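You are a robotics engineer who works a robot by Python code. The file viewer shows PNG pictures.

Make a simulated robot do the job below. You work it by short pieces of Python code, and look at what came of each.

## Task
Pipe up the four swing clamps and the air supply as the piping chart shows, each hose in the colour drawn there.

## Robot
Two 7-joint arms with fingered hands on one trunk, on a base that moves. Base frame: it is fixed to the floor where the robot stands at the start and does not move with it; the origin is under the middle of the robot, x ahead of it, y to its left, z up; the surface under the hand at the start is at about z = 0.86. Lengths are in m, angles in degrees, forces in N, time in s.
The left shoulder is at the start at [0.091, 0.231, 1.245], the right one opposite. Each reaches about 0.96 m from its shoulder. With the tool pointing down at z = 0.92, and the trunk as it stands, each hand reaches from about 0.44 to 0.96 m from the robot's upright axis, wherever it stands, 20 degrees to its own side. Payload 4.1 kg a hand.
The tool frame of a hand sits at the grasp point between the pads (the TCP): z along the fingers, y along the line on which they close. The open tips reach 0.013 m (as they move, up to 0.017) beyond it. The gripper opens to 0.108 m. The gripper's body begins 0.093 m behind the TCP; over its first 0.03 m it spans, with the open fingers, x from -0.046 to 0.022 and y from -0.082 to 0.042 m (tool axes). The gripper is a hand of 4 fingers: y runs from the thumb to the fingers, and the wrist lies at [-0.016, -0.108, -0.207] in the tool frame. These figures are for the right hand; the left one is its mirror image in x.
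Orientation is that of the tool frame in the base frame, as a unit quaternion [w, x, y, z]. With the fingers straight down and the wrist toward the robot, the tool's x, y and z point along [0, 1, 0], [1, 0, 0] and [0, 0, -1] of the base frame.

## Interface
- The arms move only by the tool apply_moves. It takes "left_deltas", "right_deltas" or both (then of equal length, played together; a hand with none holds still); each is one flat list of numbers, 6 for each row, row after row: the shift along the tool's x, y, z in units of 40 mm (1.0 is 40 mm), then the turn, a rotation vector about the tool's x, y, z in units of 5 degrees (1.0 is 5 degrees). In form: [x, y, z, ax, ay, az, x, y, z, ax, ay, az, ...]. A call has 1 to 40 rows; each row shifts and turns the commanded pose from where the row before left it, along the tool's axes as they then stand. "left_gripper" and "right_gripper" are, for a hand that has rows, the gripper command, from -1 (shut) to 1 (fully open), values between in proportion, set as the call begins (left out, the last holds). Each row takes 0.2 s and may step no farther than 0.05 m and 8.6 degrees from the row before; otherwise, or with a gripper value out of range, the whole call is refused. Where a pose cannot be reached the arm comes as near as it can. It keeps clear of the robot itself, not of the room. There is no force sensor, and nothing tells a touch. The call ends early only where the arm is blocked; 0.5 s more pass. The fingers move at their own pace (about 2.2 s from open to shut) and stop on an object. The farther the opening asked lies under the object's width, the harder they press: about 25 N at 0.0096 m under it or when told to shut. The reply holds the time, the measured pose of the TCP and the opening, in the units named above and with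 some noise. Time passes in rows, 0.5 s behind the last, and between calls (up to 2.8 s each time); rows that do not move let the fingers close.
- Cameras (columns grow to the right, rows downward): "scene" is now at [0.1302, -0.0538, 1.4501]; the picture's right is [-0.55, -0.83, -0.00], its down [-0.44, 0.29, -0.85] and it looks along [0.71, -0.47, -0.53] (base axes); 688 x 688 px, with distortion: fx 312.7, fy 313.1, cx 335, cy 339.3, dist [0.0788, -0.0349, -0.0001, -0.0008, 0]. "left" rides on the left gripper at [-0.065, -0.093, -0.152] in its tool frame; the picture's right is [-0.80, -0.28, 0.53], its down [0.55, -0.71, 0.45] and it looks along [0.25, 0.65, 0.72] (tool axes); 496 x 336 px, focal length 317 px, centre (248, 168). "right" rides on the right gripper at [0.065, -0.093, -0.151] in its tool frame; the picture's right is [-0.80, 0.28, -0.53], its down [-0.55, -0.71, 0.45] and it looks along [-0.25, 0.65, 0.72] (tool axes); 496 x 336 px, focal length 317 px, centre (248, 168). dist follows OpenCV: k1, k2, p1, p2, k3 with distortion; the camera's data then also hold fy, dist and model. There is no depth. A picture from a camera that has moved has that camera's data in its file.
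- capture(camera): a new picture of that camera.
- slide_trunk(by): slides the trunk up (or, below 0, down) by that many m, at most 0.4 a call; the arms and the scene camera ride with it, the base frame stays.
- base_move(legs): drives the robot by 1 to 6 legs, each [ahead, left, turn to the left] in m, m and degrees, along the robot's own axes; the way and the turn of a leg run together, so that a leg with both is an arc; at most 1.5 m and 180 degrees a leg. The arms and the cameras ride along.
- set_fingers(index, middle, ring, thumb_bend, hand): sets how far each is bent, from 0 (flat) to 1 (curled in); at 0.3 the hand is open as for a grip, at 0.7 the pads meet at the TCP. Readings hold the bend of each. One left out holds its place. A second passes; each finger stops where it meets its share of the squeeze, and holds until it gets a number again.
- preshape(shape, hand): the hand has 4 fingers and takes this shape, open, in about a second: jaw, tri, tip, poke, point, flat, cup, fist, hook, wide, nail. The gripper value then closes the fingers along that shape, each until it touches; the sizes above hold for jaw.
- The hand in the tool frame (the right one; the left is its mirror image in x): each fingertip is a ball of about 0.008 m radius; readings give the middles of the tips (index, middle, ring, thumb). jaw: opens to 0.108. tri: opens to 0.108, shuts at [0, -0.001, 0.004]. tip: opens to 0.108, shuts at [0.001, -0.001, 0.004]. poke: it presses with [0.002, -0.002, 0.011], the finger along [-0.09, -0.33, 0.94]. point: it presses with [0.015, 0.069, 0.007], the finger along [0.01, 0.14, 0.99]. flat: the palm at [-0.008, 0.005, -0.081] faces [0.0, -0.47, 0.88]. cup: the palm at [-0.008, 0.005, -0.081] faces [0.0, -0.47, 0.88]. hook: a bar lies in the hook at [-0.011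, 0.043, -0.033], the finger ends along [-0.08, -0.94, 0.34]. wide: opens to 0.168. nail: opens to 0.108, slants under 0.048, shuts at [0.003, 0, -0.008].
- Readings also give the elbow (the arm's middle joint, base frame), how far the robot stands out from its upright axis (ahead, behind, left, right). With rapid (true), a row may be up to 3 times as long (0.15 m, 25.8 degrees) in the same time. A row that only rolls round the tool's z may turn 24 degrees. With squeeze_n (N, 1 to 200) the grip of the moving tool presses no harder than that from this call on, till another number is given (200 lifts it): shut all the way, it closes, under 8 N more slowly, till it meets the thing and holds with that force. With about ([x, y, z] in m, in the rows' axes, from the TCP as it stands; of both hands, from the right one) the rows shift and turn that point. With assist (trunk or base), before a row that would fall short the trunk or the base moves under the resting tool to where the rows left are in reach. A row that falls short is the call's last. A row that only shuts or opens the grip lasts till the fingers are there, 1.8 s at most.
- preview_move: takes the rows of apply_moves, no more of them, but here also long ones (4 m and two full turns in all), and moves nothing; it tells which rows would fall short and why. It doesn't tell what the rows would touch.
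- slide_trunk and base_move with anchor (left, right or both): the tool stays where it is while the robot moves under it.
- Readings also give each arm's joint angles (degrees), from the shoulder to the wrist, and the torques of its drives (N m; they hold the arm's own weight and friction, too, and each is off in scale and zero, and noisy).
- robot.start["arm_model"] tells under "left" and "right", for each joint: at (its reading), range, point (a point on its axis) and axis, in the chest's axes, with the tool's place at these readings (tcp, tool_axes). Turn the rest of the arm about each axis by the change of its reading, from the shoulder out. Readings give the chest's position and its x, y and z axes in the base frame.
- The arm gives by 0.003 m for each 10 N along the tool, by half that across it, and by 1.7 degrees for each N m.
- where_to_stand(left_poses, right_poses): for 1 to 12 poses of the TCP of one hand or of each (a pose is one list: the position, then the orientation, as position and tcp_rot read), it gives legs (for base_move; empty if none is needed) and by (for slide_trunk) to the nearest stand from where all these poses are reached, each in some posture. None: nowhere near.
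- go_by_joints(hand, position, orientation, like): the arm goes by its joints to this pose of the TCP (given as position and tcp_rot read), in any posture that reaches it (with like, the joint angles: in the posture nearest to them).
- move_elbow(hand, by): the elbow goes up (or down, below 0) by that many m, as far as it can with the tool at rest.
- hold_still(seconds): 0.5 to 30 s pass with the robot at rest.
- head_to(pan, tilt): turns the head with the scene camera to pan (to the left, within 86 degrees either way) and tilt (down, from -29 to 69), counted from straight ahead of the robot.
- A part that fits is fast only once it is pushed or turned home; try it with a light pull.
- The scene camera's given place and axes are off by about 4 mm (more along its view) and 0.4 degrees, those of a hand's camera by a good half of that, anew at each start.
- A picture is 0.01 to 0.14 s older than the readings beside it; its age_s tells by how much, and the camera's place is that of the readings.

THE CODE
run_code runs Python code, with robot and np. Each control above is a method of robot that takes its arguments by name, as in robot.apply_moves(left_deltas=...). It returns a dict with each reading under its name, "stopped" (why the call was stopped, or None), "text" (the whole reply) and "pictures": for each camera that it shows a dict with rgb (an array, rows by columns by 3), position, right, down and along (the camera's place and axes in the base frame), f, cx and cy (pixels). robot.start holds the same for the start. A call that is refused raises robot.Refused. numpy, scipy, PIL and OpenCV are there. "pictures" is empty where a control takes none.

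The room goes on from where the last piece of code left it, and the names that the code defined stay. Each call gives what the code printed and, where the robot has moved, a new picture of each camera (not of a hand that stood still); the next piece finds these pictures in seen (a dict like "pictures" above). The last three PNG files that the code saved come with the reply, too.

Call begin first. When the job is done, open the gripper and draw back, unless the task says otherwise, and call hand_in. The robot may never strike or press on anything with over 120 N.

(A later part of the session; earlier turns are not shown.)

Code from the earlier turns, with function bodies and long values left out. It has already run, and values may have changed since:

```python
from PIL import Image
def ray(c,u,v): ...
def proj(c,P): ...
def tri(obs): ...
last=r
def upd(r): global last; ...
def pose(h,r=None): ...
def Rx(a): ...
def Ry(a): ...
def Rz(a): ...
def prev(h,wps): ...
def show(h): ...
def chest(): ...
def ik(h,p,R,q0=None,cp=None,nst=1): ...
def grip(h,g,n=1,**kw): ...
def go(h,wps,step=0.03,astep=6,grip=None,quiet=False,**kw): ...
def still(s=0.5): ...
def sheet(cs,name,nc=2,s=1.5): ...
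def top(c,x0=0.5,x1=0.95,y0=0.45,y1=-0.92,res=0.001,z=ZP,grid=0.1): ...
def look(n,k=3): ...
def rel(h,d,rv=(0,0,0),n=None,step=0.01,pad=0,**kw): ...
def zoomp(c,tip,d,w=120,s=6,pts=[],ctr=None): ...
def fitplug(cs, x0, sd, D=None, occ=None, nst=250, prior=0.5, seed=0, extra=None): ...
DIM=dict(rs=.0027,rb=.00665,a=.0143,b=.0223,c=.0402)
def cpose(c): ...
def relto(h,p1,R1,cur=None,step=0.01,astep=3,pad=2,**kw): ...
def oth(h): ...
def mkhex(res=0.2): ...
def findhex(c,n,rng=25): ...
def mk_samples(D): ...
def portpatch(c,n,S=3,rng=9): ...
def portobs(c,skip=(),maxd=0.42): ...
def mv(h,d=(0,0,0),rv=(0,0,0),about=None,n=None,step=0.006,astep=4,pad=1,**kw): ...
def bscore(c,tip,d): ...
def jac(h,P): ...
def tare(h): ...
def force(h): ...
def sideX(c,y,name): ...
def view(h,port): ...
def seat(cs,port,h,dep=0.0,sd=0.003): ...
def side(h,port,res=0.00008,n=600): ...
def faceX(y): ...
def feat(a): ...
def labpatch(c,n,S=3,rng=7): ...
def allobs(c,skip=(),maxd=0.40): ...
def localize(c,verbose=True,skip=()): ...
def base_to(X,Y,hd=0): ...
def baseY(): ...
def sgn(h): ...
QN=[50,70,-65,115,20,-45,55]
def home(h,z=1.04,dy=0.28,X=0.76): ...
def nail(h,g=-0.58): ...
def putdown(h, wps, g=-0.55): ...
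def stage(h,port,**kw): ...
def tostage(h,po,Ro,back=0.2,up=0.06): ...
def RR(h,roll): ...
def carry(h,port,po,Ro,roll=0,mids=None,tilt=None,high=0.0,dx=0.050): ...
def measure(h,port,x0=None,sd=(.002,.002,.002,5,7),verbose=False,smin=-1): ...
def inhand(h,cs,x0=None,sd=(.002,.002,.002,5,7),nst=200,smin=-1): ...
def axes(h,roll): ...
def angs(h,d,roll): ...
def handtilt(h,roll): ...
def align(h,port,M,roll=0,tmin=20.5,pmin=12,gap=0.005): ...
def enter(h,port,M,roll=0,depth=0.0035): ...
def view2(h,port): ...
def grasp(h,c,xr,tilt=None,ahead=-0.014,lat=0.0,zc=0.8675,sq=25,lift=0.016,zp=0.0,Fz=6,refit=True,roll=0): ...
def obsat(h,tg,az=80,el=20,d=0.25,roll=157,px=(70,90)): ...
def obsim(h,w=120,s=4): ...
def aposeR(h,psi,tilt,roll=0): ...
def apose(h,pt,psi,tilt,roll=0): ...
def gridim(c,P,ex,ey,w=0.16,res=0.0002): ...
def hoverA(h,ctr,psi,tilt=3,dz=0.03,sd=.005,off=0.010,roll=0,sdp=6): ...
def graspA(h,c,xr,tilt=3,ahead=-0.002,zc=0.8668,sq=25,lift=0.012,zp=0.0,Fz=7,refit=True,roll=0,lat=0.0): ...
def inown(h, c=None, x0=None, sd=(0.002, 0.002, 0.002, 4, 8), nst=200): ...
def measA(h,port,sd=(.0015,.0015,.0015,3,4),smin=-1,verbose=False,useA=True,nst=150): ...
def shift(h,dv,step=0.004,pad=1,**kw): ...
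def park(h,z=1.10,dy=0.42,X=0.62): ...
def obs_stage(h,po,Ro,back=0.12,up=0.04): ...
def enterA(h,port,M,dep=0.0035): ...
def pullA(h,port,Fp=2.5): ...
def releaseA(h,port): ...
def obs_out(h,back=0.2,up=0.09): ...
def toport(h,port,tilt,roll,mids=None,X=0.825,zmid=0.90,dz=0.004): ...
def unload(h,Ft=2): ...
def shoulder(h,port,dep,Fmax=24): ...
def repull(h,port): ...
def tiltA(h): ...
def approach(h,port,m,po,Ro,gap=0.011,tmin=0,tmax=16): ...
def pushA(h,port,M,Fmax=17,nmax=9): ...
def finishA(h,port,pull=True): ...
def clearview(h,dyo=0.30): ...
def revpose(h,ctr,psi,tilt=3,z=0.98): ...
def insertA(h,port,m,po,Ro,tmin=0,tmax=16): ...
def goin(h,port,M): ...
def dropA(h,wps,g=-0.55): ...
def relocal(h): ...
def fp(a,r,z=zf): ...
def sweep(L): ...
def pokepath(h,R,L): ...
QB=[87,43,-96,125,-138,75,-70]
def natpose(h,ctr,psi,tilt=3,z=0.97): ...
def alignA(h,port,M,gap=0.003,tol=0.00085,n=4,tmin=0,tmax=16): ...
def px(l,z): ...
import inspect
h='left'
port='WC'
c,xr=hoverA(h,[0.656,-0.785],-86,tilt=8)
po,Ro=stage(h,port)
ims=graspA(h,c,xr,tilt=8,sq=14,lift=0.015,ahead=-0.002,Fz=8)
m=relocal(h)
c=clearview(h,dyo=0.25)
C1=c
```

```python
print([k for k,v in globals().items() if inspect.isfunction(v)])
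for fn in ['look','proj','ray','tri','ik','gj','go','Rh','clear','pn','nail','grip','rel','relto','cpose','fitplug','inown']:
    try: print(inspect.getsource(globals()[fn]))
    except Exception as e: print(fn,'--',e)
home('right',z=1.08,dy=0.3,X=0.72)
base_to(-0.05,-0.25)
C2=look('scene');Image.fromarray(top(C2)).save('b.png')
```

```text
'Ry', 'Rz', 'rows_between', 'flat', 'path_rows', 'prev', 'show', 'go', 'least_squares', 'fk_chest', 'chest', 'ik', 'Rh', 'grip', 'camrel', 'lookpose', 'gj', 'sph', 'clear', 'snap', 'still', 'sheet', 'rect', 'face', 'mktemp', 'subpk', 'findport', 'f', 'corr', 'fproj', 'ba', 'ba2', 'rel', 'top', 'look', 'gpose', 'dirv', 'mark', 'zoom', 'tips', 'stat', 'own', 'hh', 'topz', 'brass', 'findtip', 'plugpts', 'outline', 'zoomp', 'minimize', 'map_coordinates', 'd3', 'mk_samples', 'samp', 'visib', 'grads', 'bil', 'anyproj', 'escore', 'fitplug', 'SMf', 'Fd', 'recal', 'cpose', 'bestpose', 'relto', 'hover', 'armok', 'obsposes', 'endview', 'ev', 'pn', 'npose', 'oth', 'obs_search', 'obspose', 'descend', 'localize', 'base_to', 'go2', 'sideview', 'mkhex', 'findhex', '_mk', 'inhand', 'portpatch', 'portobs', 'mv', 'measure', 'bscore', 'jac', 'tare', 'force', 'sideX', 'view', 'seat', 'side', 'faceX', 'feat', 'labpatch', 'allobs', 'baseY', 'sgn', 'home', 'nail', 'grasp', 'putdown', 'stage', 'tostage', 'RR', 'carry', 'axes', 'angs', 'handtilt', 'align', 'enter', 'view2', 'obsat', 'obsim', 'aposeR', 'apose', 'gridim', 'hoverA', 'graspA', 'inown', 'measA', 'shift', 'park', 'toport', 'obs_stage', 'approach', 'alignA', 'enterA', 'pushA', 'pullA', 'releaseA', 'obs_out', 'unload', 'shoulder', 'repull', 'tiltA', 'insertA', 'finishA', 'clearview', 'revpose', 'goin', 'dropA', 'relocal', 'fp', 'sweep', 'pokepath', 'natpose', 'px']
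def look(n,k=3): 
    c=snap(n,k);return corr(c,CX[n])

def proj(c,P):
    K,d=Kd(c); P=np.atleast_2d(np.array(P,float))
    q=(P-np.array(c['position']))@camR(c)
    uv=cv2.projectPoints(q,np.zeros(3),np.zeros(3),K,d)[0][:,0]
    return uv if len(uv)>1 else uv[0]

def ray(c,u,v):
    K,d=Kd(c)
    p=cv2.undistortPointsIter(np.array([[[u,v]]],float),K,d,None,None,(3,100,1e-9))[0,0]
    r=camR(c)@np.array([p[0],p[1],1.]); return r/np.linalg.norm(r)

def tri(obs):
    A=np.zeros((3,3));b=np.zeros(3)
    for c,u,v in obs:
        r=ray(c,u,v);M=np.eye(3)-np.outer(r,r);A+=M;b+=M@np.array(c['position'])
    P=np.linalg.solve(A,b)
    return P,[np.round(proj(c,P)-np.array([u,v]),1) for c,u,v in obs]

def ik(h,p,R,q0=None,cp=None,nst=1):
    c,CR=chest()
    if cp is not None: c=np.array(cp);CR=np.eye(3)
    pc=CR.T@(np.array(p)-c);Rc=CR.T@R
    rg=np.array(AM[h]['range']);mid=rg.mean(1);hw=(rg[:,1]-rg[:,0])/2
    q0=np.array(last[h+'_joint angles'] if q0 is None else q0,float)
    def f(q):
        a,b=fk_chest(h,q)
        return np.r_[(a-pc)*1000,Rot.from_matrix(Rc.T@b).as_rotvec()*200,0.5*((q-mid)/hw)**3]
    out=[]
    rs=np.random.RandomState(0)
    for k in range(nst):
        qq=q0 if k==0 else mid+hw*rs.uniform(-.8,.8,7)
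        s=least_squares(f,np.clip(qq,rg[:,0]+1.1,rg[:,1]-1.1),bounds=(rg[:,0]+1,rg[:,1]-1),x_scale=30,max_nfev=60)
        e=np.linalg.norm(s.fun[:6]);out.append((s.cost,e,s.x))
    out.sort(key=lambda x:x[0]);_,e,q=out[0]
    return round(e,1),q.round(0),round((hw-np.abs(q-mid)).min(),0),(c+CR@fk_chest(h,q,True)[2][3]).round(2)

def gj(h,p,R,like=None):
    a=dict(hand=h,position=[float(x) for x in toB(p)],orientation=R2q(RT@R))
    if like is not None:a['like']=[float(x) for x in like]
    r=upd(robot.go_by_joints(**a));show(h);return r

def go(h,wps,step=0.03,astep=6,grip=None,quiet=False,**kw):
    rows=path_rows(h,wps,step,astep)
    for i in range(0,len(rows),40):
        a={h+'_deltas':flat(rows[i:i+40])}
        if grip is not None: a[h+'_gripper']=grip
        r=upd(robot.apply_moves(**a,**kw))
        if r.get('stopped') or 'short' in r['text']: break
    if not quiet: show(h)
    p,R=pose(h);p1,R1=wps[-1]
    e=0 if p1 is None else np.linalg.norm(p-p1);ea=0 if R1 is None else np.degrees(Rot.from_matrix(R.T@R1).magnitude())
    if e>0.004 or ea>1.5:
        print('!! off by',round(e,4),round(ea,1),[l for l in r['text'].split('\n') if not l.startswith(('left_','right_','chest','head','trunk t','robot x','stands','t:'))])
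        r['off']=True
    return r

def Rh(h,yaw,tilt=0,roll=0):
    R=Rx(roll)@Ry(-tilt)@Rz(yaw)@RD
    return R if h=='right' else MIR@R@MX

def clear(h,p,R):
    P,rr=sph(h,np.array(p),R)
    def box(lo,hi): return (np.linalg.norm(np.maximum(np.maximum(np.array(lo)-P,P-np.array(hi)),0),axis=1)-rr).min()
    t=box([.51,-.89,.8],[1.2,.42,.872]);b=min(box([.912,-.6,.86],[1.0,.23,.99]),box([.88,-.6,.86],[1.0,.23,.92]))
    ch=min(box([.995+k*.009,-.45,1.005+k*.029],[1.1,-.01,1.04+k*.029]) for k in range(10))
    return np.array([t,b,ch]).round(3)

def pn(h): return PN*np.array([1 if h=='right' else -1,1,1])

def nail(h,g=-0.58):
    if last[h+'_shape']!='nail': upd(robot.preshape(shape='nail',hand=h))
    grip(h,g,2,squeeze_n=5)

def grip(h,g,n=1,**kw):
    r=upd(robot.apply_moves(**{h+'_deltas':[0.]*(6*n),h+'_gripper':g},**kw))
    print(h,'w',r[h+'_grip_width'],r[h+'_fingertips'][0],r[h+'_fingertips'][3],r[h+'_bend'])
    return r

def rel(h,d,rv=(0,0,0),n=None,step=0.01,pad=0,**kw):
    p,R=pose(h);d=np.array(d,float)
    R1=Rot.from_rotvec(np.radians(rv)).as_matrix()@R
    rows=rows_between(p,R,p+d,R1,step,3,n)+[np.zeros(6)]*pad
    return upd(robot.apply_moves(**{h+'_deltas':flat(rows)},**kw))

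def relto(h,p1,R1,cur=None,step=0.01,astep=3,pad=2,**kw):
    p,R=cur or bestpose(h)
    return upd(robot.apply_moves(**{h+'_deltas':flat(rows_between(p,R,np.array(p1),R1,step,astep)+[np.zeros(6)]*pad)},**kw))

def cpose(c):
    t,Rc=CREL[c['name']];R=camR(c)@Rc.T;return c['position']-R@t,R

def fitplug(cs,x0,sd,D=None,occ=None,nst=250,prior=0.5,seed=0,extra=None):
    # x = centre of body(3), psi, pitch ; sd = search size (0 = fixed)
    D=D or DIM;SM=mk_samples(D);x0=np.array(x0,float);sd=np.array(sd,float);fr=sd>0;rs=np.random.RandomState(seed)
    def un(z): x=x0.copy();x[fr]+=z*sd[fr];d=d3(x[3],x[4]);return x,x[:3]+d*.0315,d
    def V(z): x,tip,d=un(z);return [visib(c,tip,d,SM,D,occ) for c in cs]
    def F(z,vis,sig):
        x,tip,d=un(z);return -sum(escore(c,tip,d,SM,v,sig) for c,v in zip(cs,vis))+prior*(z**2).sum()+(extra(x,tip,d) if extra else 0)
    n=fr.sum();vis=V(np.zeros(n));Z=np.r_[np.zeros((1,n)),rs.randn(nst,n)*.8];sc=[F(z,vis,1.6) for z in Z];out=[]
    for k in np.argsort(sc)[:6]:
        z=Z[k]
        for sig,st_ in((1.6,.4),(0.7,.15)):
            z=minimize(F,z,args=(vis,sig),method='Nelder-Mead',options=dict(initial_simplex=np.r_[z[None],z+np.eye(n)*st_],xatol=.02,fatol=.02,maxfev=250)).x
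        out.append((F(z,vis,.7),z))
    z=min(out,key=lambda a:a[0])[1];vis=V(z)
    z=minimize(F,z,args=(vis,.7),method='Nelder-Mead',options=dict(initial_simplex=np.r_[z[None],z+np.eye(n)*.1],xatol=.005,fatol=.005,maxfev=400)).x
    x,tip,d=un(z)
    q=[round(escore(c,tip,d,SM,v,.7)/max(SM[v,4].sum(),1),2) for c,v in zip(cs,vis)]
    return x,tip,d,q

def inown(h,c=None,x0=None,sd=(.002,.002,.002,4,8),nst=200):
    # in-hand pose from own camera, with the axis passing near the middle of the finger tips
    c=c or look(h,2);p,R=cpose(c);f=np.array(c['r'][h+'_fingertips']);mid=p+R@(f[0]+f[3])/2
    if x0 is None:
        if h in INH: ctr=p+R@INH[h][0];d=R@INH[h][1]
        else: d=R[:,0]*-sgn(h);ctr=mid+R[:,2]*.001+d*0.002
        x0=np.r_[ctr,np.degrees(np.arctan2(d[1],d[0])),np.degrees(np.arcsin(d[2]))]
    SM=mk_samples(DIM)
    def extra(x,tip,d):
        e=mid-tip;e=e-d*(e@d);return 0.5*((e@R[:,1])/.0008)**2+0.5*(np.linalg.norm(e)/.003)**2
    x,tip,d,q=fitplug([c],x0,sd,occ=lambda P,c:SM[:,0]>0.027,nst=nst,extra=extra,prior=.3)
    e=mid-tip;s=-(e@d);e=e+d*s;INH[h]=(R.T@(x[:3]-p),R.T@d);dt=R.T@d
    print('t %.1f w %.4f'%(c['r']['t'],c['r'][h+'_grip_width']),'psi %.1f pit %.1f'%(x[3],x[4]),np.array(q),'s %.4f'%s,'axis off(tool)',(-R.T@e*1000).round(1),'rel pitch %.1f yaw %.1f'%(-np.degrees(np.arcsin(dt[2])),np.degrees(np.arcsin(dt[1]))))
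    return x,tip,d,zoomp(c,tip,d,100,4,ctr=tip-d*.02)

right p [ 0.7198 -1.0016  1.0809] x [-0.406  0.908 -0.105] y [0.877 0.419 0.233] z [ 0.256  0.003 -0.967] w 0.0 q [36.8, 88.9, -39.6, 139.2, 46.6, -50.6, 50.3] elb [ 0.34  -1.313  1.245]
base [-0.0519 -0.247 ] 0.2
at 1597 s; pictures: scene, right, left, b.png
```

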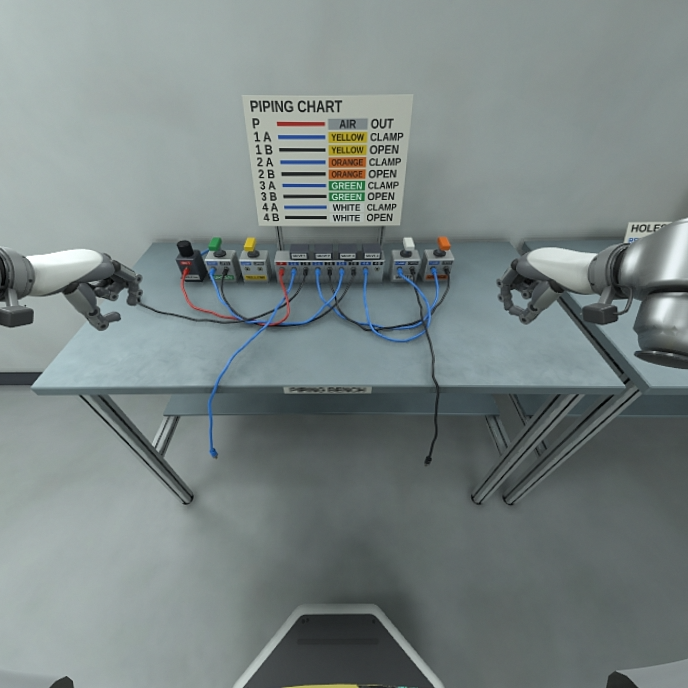

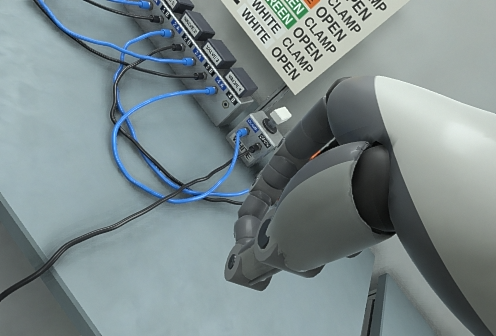

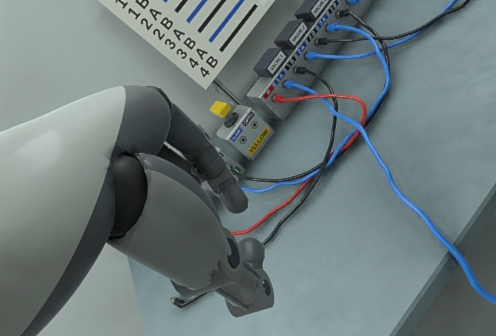

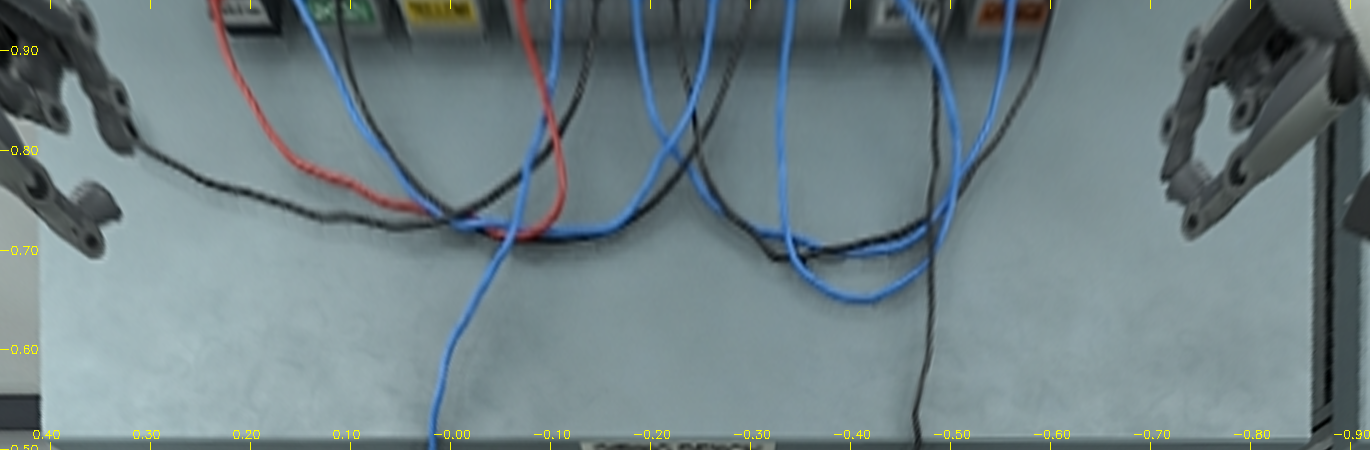

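```python
def crop(c,u0,v0,u1,v1,s):
    return np.array(Image.fromarray(c['rgb'][v0:v1,u0:u1]).resize(((u1-u0)*s,(v1-v0)*s),Image.BICUBIC))
a=crop(C1,180,455,260,585,7);b=crop(C2,395,355,475,485,7);d=crop(C2,175,355,255,485,7)
Image.fromarray(np.hstack([a,b,d])).save('a.png')
print(tri([(C1,221,564),(C2,428,460)]))
print(C1['position'],C2['position'])
print(last['text'])
```

```text
(array([ 0.4391, -0.4757,  0.6599]), [array([-0.3, -1.4]), array([0.5, 1. ])])
[ 0.2913 -0.7062  1.4166] [ 0.086  -0.2506  1.4276]
t: 1596.9
left_position: [0.5224, -0.0777, 1.0801]
left_tcp_rot: [0.088, 0.92, 0.37, 0.095]
left_grip_width: 0.0208
left_shape: nail
left_bend: [0.71, 0.93, 0.95, 0.3]
left_fingertips: [[-0.0015, 0.0176, -0.0071], [0.009, -0.0043, -0.0517], [0.0272, -0.0075, -0.0596], [-0.0011, -0.0182, -0.0089]]
left_joint angles: [19.0, 90.3, -19.8, 134.0, 57.1, -45.9, 35.6]
left_joint torques: [9.41, 14.98, 8.88, 0.06, -1.57, 1.06, 0.22]
left_elbow: [0.213, 0.313, 1.2369]
right_position: [0.2867, -0.6933, 1.0808]
right_tcp_rot: [0.119, 0.676, 0.725, 0.049]
right_grip_width: 0.0
right_shape: nail
right_bend: [0.74, 0.99, 1.0, 0.29]
right_fingertips: [[0.004, 0.0044, -0.0065], [-0.0095, -0.003, -0.0604], [-0.0265, -0.0048, -0.0687], [0.0023, -0.0066, -0.0089]]
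right_joint angles: [36.9, 88.8, -39.7, 139.2, 46.6, -50.6, 50.1]
right_joint torques: [10.16, 13.28, 8.77, -1.17, -0.95, 0.41, -0.18]
right_elbow: [-0.181, -0.8503, 1.2451]
trunk travel left (down, up): [-0.733, 0.207]
robot x, y, heading: [-0.1366, -0.2122, -20.7]
stands out: [0.615, 0.289, 0.689, 0.679]
chest position: [-0.1351, -0.2157, 1.2267]
chest axes: [[0.9357, -0.3527, -0.0028], [0.3527, 0.9357, 0.0], [0.0026, -0.001, 1.0]]
head pan, tilt: [0.1, 44.9]
at 1597 s; pictures: a.png
```

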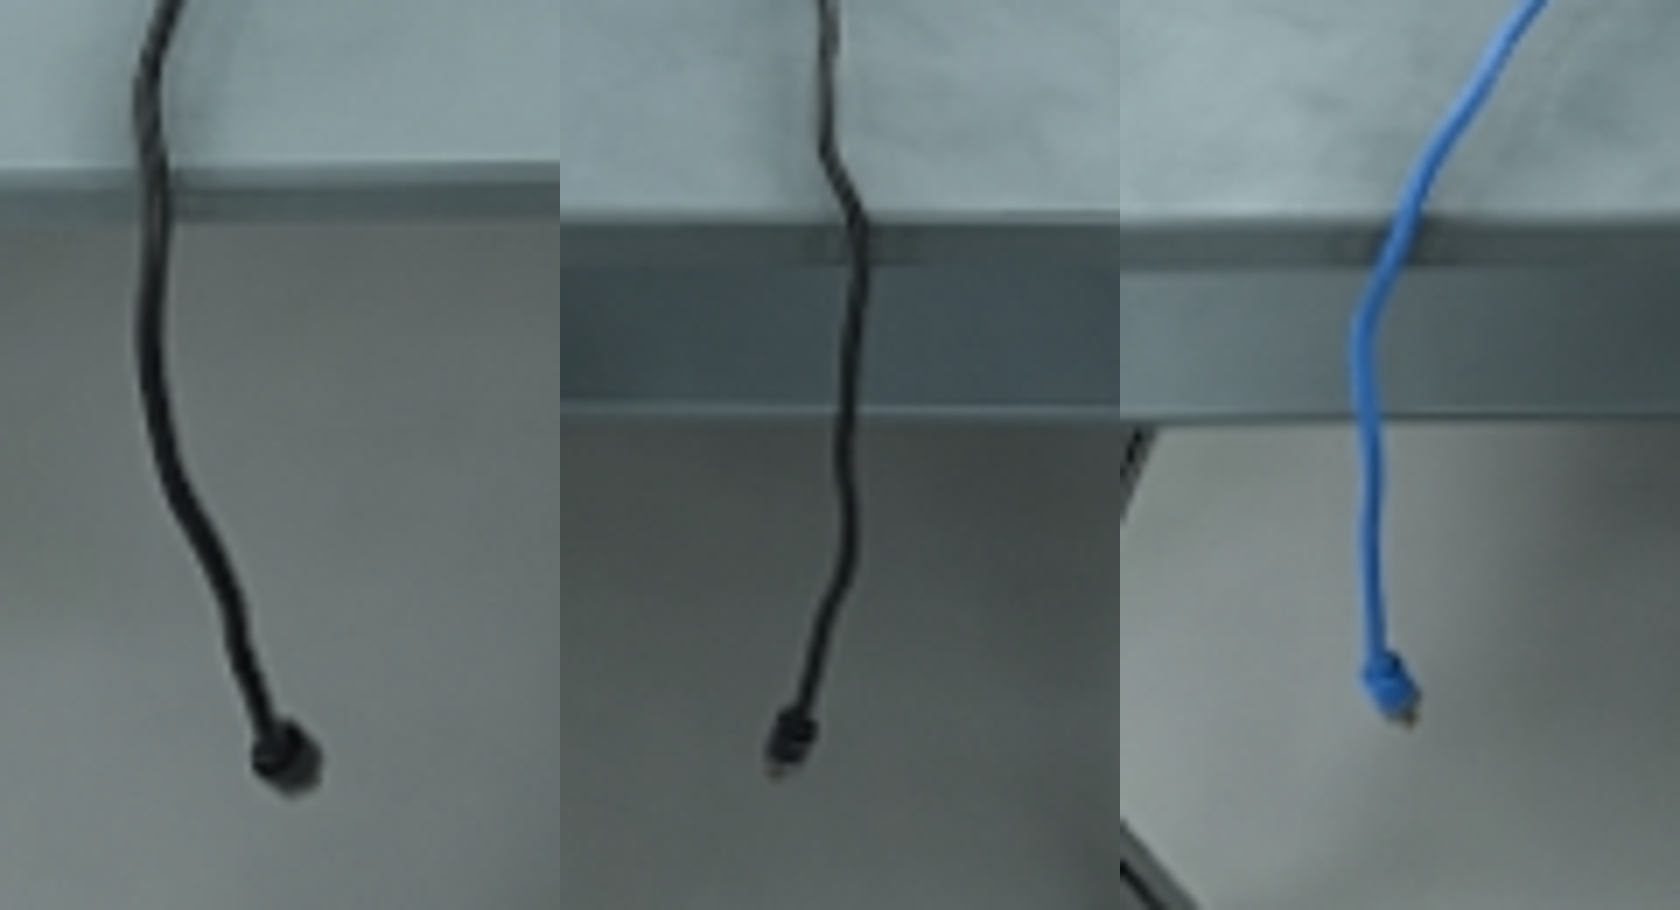

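```python
R0g=np.array([[0,0,1],[0,1,0],[-1,0,0]],float)
def Rg(yaw,pitch=0,roll=0): return Rz(yaw)@Ry(pitch)@Rx(roll)@R0g
print(R0g,np.linalg.det(R0g),Rg(0,20)[:,2])
r=ray(C2,214,454);o=C2['position'];Pb=o+r*(0.45-o[0])/r[0];print(Pb)
cc=chest()[0];print(cc,QB,QN)
for dz in(0,-0.15):
  for yaw in(-60,-40,-20,0):
    for pit in(0,20):
        print(dz,yaw,pit,ik('left',Pb,Rg(yaw,pit),q0=QN,cp=cc+[0,0,dz],nst=4))
print(ik('left',np.array([0.66,0.30,0.88]),aposeR('left',-90,0),q0=QN))
```

```text
[[ 0.  0.  1.]
 [ 0.  1.  0.]
 [-1.  0.  0.]] 1.0 [ 0.9397  0.     -0.342 ]
[0.45   0.0546 0.6778]
[-0.0493 -0.2497  1.2267] [87, 43, -96, 125, -138, 75, -70] [50, 70, -65, 115, 20, -45, 55]
0 -60 0 (np.float64(0.0), array([  2.,  43., -56.,  76.,  55.,  47.,  76.]), np.float64(66.0), array([0.05, 0.24, 0.93]))
0 -60 20 (np.float64(0.0), array([-10.,  41., -32.,  94.,  62.,  11.,  49.]), np.float64(50.0), array([-0.02,  0.23,  0.93]))
0 -40 0 (np.float64(0.0), array([ -8.,  34., -40.,  86.,  71.,  42.,  50.]), np.float64(57.0), array([-0.01,  0.19,  0.9 ]))
0 -40 20 (np.float64(0.0), array([  8.,  54., -65., 102., 120.,  53.,  16.]), np.float64(42.0), array([0.08, 0.28, 0.98]))
0 -20 0 (np.float64(0.0), array([ -2.,  34., -52.,  90.,  99.,  66.,  30.]), np.float64(49.0), array([0.03, 0.19, 0.9 ]))
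0 -20 20 (np.float64(0.0), array([  0.,  43., -51., 104., 126.,  65.,   1.]), np.float64(38.0), array([0.04, 0.23, 0.93]))
0 0 0 (np.float64(0.0), array([ -4.,  21., -41.,  87.,  99.,  76.,  20.]), np.float64(39.0), array([0.01, 0.11, 0.86]))
0 0 20 (np.float64(0.0), array([ -0.,  31., -45., 101., 126.,  82.,  -3.]), np.float64(33.0), array([0.04, 0.17, 0.89]))
-0.15 -60 0 (np.float64(0.0), array([ -2.,  63., -50., 112.,  83.,  37.,  53.]), np.float64(32.0), array([0.03, 0.32, 0.88]))
-0.15 -60 20 (np.float64(0.0), array([-19.,  40., -17., 115.,  20.,  -9.,  89.]), np.float64(29.0), array([-0.08,  0.23,  0.79]))
-0.15 -40 0 (np.float64(0.0), array([ -8.,  55., -41., 119., 107.,  46.,  23.]), np.float64(25.0), array([-0.01,  0.29,  0.84]))
-0.15 -40 20 (np.float64(0.0), array([-23.,  19., -12., 115., -19., -19., 112.]), np.float64(29.0), array([-0.11,  0.11,  0.73]))
-0.15 -20 0 (np.float64(0.0), array([-11.,  41., -35., 121., 113.,  59.,   5.]), np.float64(23.0), array([-0.03,  0.23,  0.78]))
-0.15 -20 20 (np.float64(0.0), array([-23.,   8., -13., 112., -55., -30., 141.]), np.float64(31.0), array([-0.11,  0.03,  0.71]))
-0.15 0 0 (np.float64(0.0), array([-11.,  26., -33., 119., 107.,  74.,  -6.]), np.float64(25.0), array([-0.03,  0.14,  0.73]))
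-0.15 0 20 (np.float64(0.0), array([-10.,  26., -26., 128., 130.,  79., -33.]), np.float64(16.0), array([-0.03,  0.15,  0.73]))
(np.float64(0.0), array([ 43.,  70., -54.,  80.,  66., -42.,  25.]), np.float64(64.0), array([0.21, 0.32, 1.15]))
at 1597 s; pictures: none, as the robot has not moved
```

```python
h='left'
upd(robot.preshape(shape='jaw',hand=h));grip(h,-0.1,2,squeeze_n=8)
RG=Rg(-40,8);pre=Pb-RG[:,2]*0.08
w=[(np.array([0.40,0.14,1.03]),Rg(-35,45,45)),(np.array([0.385,0.12,0.90]),Rg(-40,20,15)),(pre,RG)]
print(pose(h)[1],w[0][1])
print(prev(h,w)['text'])
```

```text
left w 0.0476 [-0.0095, 0.0315, 0.004] [0.0024, -0.0324, 0.0025] [0.52, 0.52, 0.52, 0.52]
[[ 0.4128  0.8739  0.2568]
 [ 0.9042 -0.4271 -0.    ]
 [ 0.1097  0.2322 -0.9665]] [[-0.004   0.8152  0.5792]
 [ 0.866   0.2924 -0.4056]
 [-0.5     0.5    -0.7071]]
every row is in reach
left fingertips at the last pose, as now bent (base frame): [[0.432, -0.03, 0.697], [0.431, -0.027, 0.678], [0.429, -0.021, 0.662], [0.375, -0.058, 0.685]]
at 1600 s; pictures: scene, left
```

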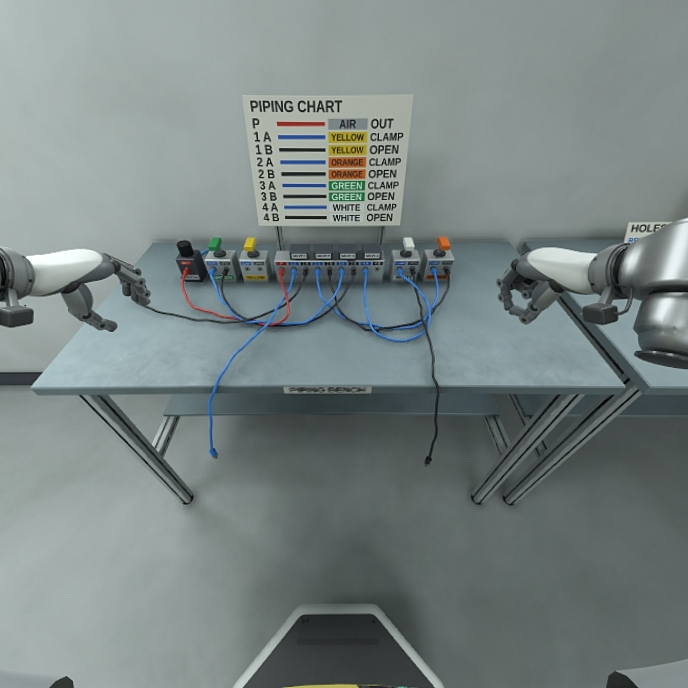

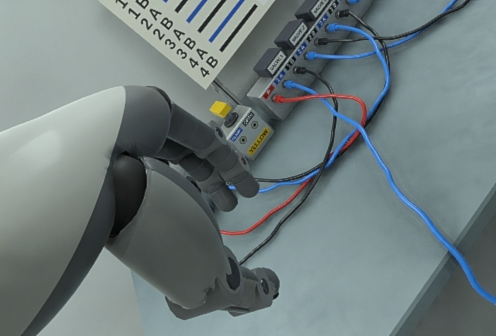

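```python
go(h,w,step=0.03);still()
cl=look(h);cs=look('scene')
print(proj(cl,Pb),proj(cs,Pb))
Image.fromarray(crop(cl,120,60,420,336,3)).save('a.png')
```

```text
left p [0.3876 0.1056 0.6881] x [-0.106  0.091 -0.99 ] y [0.645 0.764 0.001] z [ 0.756 -0.639 -0.14 ] w 0.0483 q [-24.9, 20.5, -12.4, 92.0, 24.3, 19.9, 77.9] elb [-0.129  0.113  0.882]
[303.7941 260.8598] [213.1    452.3277]
at 1605 s; pictures: scene, left, a.png
```

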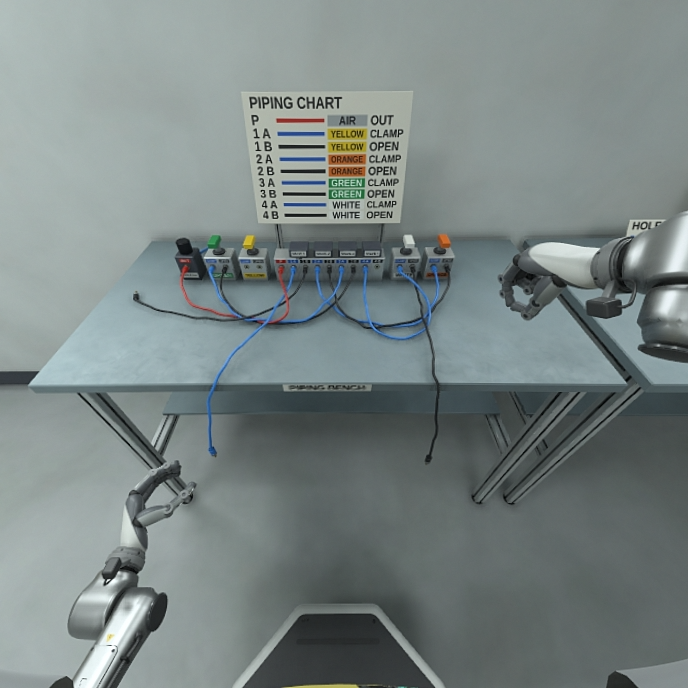

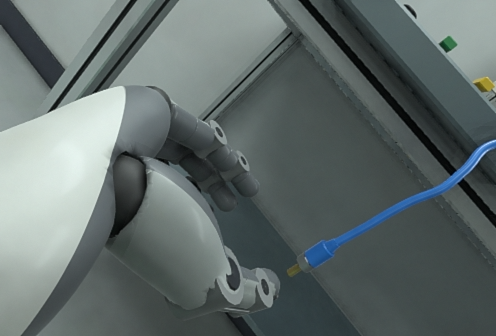

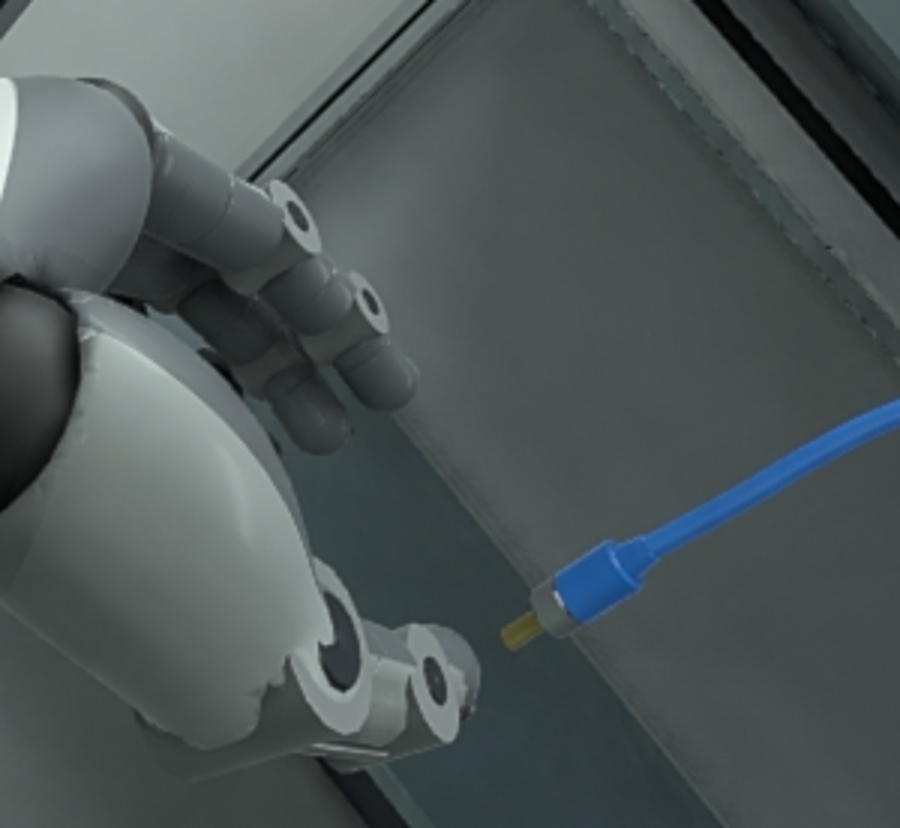

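```python
def hangfit(cl,cs,uvl,uvs,sdp=.003):
    P,e=tri([(cl,*uvl),(cs,*uvs)]);print(P,e)
    x,tip,d,q=fitplug([cl,cs],np.r_[P,180,-80],[sdp,sdp,sdp,60,8],nst=500,prior=.2);print(x,d,q)
    Image.fromarray(np.hstack([zoomp(cl,tip,d,100,5,ctr=x[:3]),zoomp(cs,tip,d,50,10,ctr=x[:3])])).save('a.png')
    return x,tip,d
x,tip,d=hangfit(cl,cs,(315,256),(212.5,452))
upd(robot.hold_still(seconds=0.7));c2=look(h,2);x2,t2,d2,q2=fitplug([c2,cs],x,[.002,.002,.002,30,4],nst=60,prior=.2);print(x2,d2,q2)
```

```text
[0.4465 0.053  0.6882] [array([0.1, 1.6]), array([-0.4, -0.3])]
[  0.4493   0.0533   0.6924 162.0187 -88.6565] [-0.0223  0.0072 -0.9997] [np.float64(0.36), np.float64(0.44)]
[  0.4494   0.0534   0.6924 151.7189 -88.9368] [-0.0163  0.0088 -0.9998] [np.float64(0.36), np.float64(0.44)]
at 1606 s; pictures: scene, a.png
```

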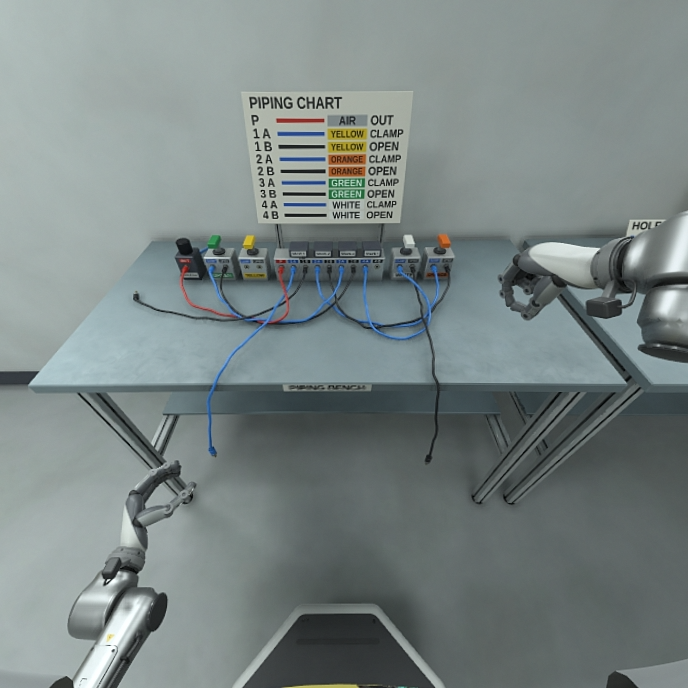

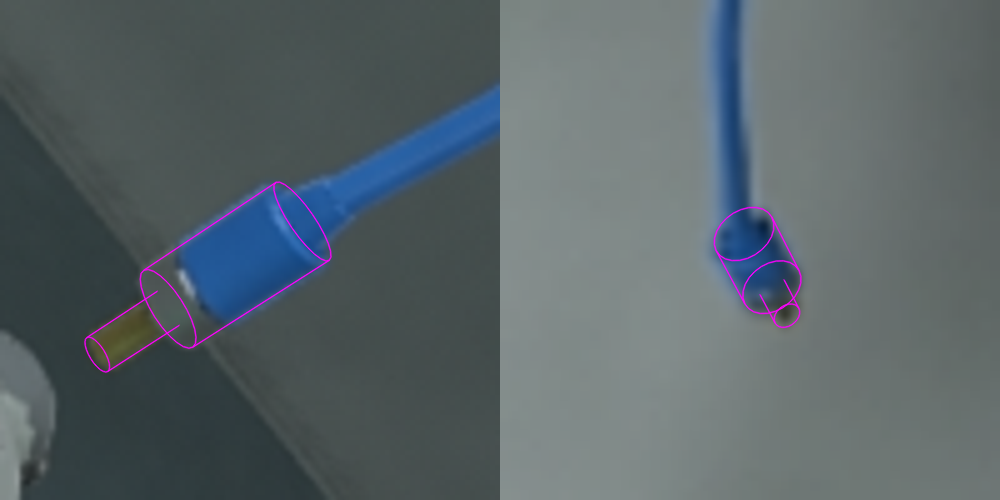

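```python
print(DIM)
upd(robot.preshape(shape='tri',hand=h));grip(h,-0.2,2,squeeze_n=8)
RG=Rg(-40,0);ctr=tip-d*0.030
cl=look(h,2)
relto(h,ctr-RG[:,2]*0.035,RG,cpose(cl),step=0.015,pad=2)
cl=look(h,2);cs=look('scene',2);x,tip,d,q=fitplug([cl,cs],x,[.002,.002,.002,30,3],nst=100,prior=.3);print(x,d,q)
im1=zoomp(cl,tip,d,160,3,ctr=x[:3])
ctr=tip-d*0.030
relto(h,ctr-RG[:,2]*0.002,RG,cpose(cl),step=0.01,pad=2)
cl=look(h,2);im2=zoomp(cl,tip,d,160,3,ctr=x[:3]);show(h)
Image.fromarray(np.hstack([im1,im2])).save('a.png')
```

```text
{'rs': 0.0027, 'rb': 0.00665, 'a': 0.0143, 'b': 0.0223, 'c': 0.0402}
left w 0.0431 [-0.0099, 0.0288, 0.0038] [0.0028, -0.0301, 0.0024] [0.54, 0.54, 0.95, 0.54]
[  0.4481   0.0521   0.6951 155.0712 -88.1794] [-0.0288  0.0134 -0.9995] [np.float64(0.34), np.float64(0.45)]
left p [0.4447 0.0566 0.6916] x [-0.004  0.001 -1.   ] y [ 0.644  0.765 -0.002] z [ 0.765 -0.644 -0.004] w 0.0429 q [-16.8, 15.6, -15.1, 85.3, 26.3, 25.0, 76.9] elb [-0.072  0.085  0.855]
at 1612 s; pictures: scene, left, a.png
```

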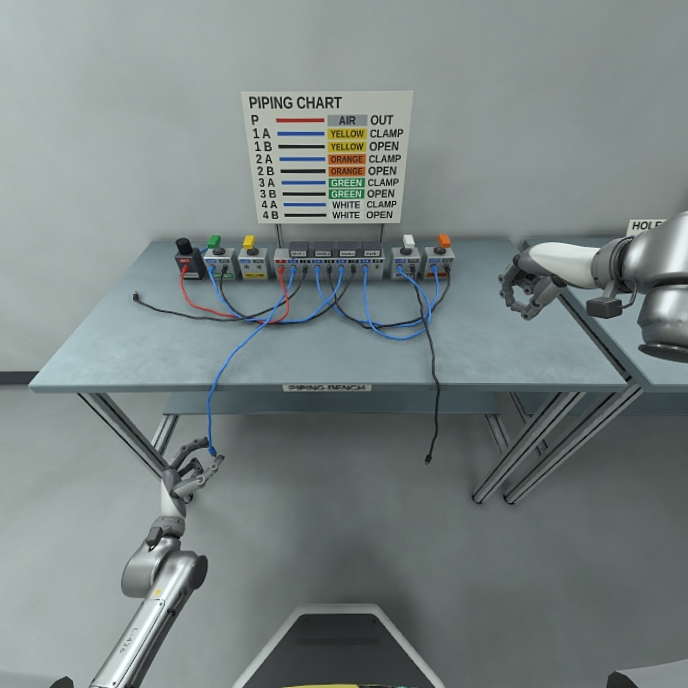

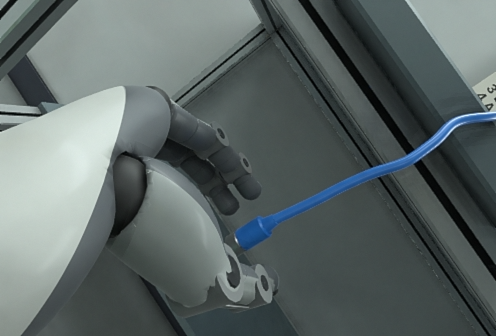

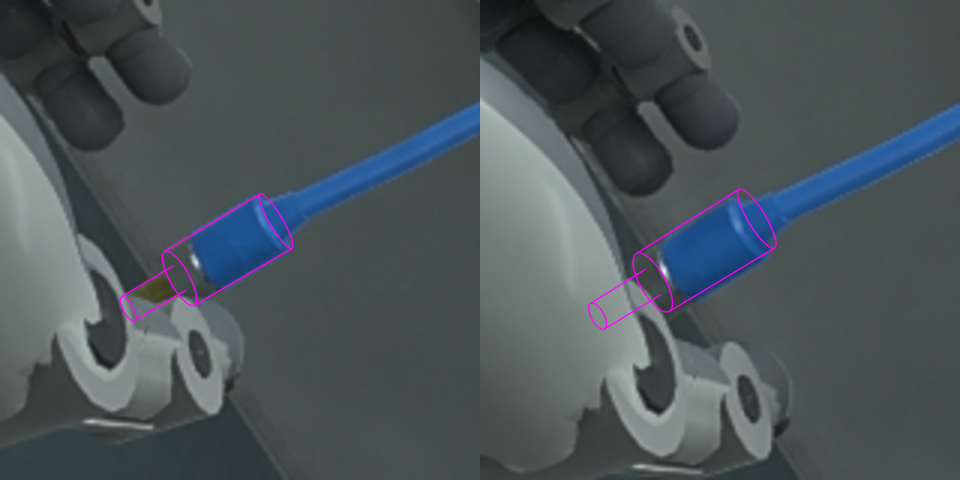

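```python
rel(h,[0,0,-0.0025],pad=2)
grip(h,-1,6,squeeze_n=6);upd(robot.apply_moves(left_deltas=[0.]*6,left_gripper=-1,squeeze_n=10))
print(last['left_fingertips'],last['left_grip_width'])
cl=look(h,2);Image.fromarray(zoomp(cl,tip,d,160,4,ctr=x[:3])).save('a.png')
Rn=aposeR('left',-90,0)
w=[(np.array([0.42,0.085,0.76]),Rg(-35,10,15)),(np.array([0.41,0.14,0.86]),Rg(-25,25,45)),(np.array([0.46,0.20,0.94]),Rg(-12,50,75)),(np.array([0.56,0.26,0.96]),Rg(-5,75,88)),(np.array([0.66,0.30,0.93]),aposeR('left',-105,0))]
print(Rg(0,90,90).round(2),Rn.round(2));print(prev(h,w)['text'])
```

```text
left w 0.0089 [-0.0095, 0.0091, 0.0047] [0.0008, -0.0158, 0.0032] [0.68, 0.69, 1.0, 0.63]
[[-0.0104, 0.0076, 0.0051], [0.01, 0.0092, 0.0048], [0.0287, -0.0048, -0.0705], [0.0008, -0.0158, 0.0032]] 0.0071
[[-0.  1.  0.]
 [ 1.  0.  0.]
 [-0.  0. -1.]] [[ 0.  1.  0.]
 [ 1.  0.  0.]
 [ 0.  0. -1.]]
every row is in reach
left fingertips at the last pose, as now bent (base frame): [[0.726, 0.033, 0.924], [0.738, 0.048, 0.925], [0.737, 0.071, 1.0], [0.712, 0.055, 0.926]]
at 1616 s; pictures: scene, left, a.png
```

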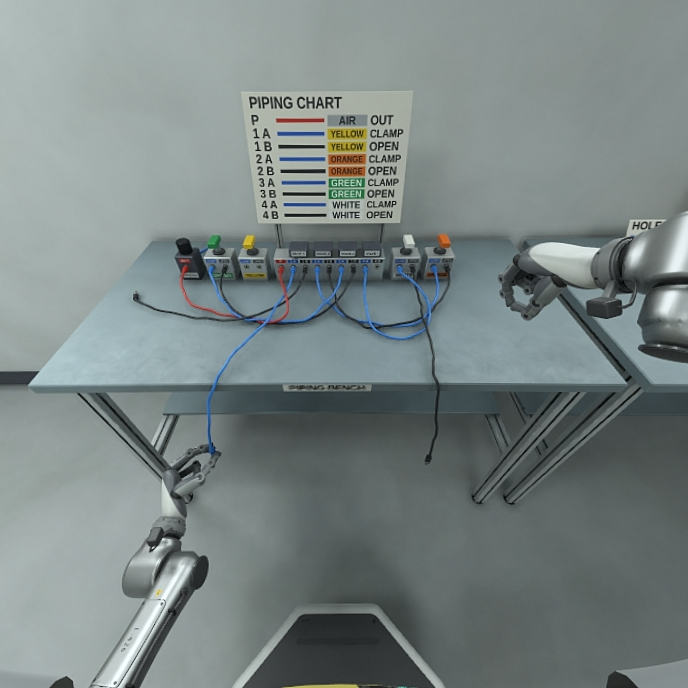

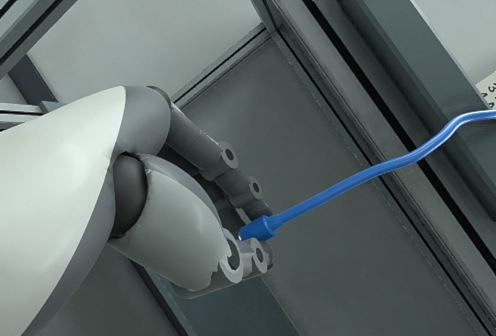

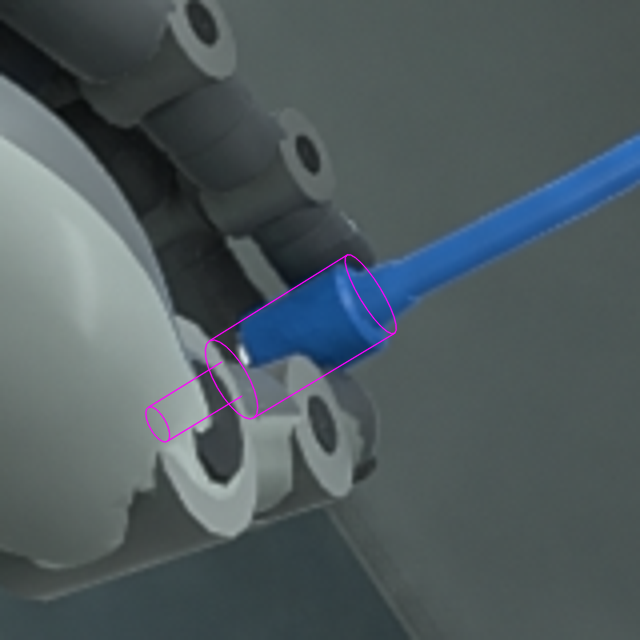

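```python
a0=crop(cl,200,160,330,290,4)
go(h,w[:1],step=0.015);still()
cl=look(h,2);Image.fromarray(np.hstack([a0,crop(cl,200,160,330,290,4)])).save('a.png');print(last['left_fingertips'],last['left_grip_width'])
```

```text
left p [0.4217 0.0868 0.7602] x [ 0.007  0.312 -0.95 ] y [0.593 0.764 0.255] z [ 0.805 -0.565 -0.179] w 0.0067 q [-24.7, 12.2, -6.1, 102.1, 16.9, 13.8, 65.5] elb [-0.123  0.061  0.868]
[[-0.0085, 0.0075, 0.005], [0.0092, 0.0088, 0.004], [0.0287, -0.0048, -0.0705], [0.0008, -0.0158, 0.0032]] 0.0061
at 1618 s; pictures: scene, left, a.png
```

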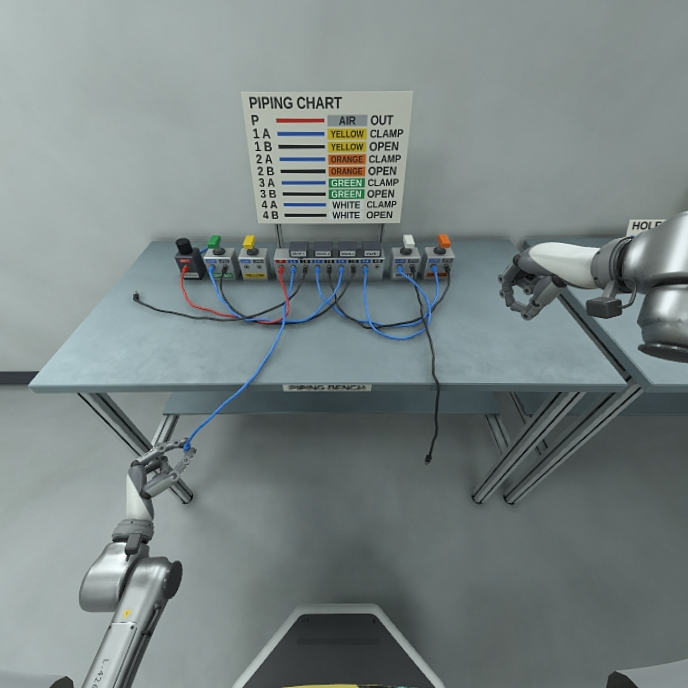

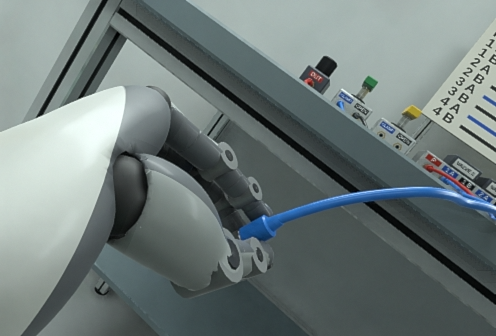

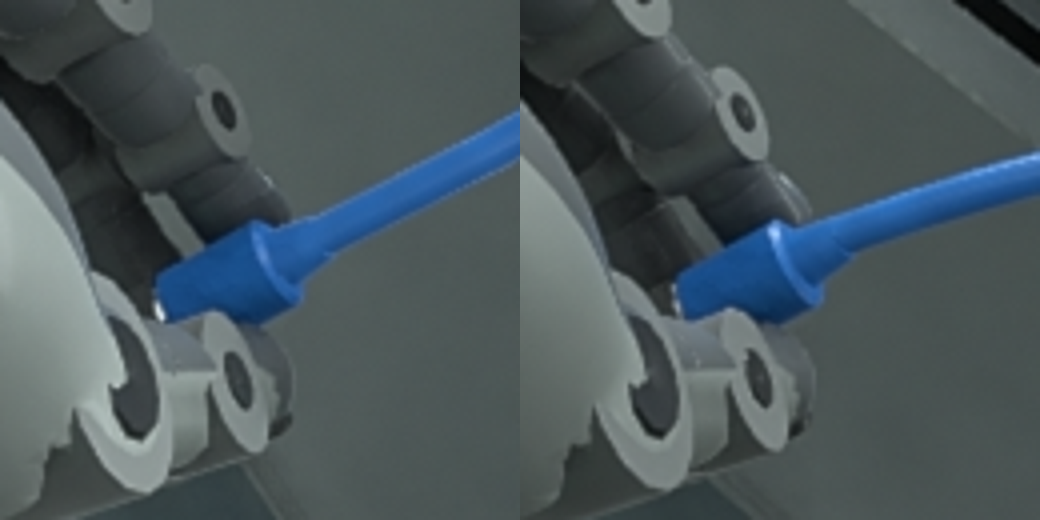

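```python
Rl=aposeR('left',-103,0)
w=[(np.array([0.43,0.125,0.865]),Rg(-25,25,45)),(np.array([0.475,0.19,0.94]),Rg(-12,50,75)),(np.array([0.57,0.25,0.95]),Rg(-8,75,88)),(np.array([0.66,0.285,0.90]),Rl)]
go(h,w,step=0.02,astep=6);still()
print(last['left_fingertips'],last['left_grip_width'])
cs=look('scene');Image.fromarray(top(cs)).save('b.png')
```

```text
left p [0.6597 0.2846 0.8995] x [ 0.23   0.973 -0.005] y [ 0.973 -0.23   0.004] z [ 0.003 -0.005 -1.   ] w 0.0083 q [43.5, 71.3, -48.5, 80.4, 79.9, -44.4, 3.0] elb [0.212 0.319 1.159]
[[-0.01, 0.0078, 0.0049], [0.0105, 0.0089, 0.0047], [0.0287, -0.0048, -0.0705], [0.0008, -0.0158, 0.0032]] 0.0071
at 1624 s; pictures: scene, left, b.png
```

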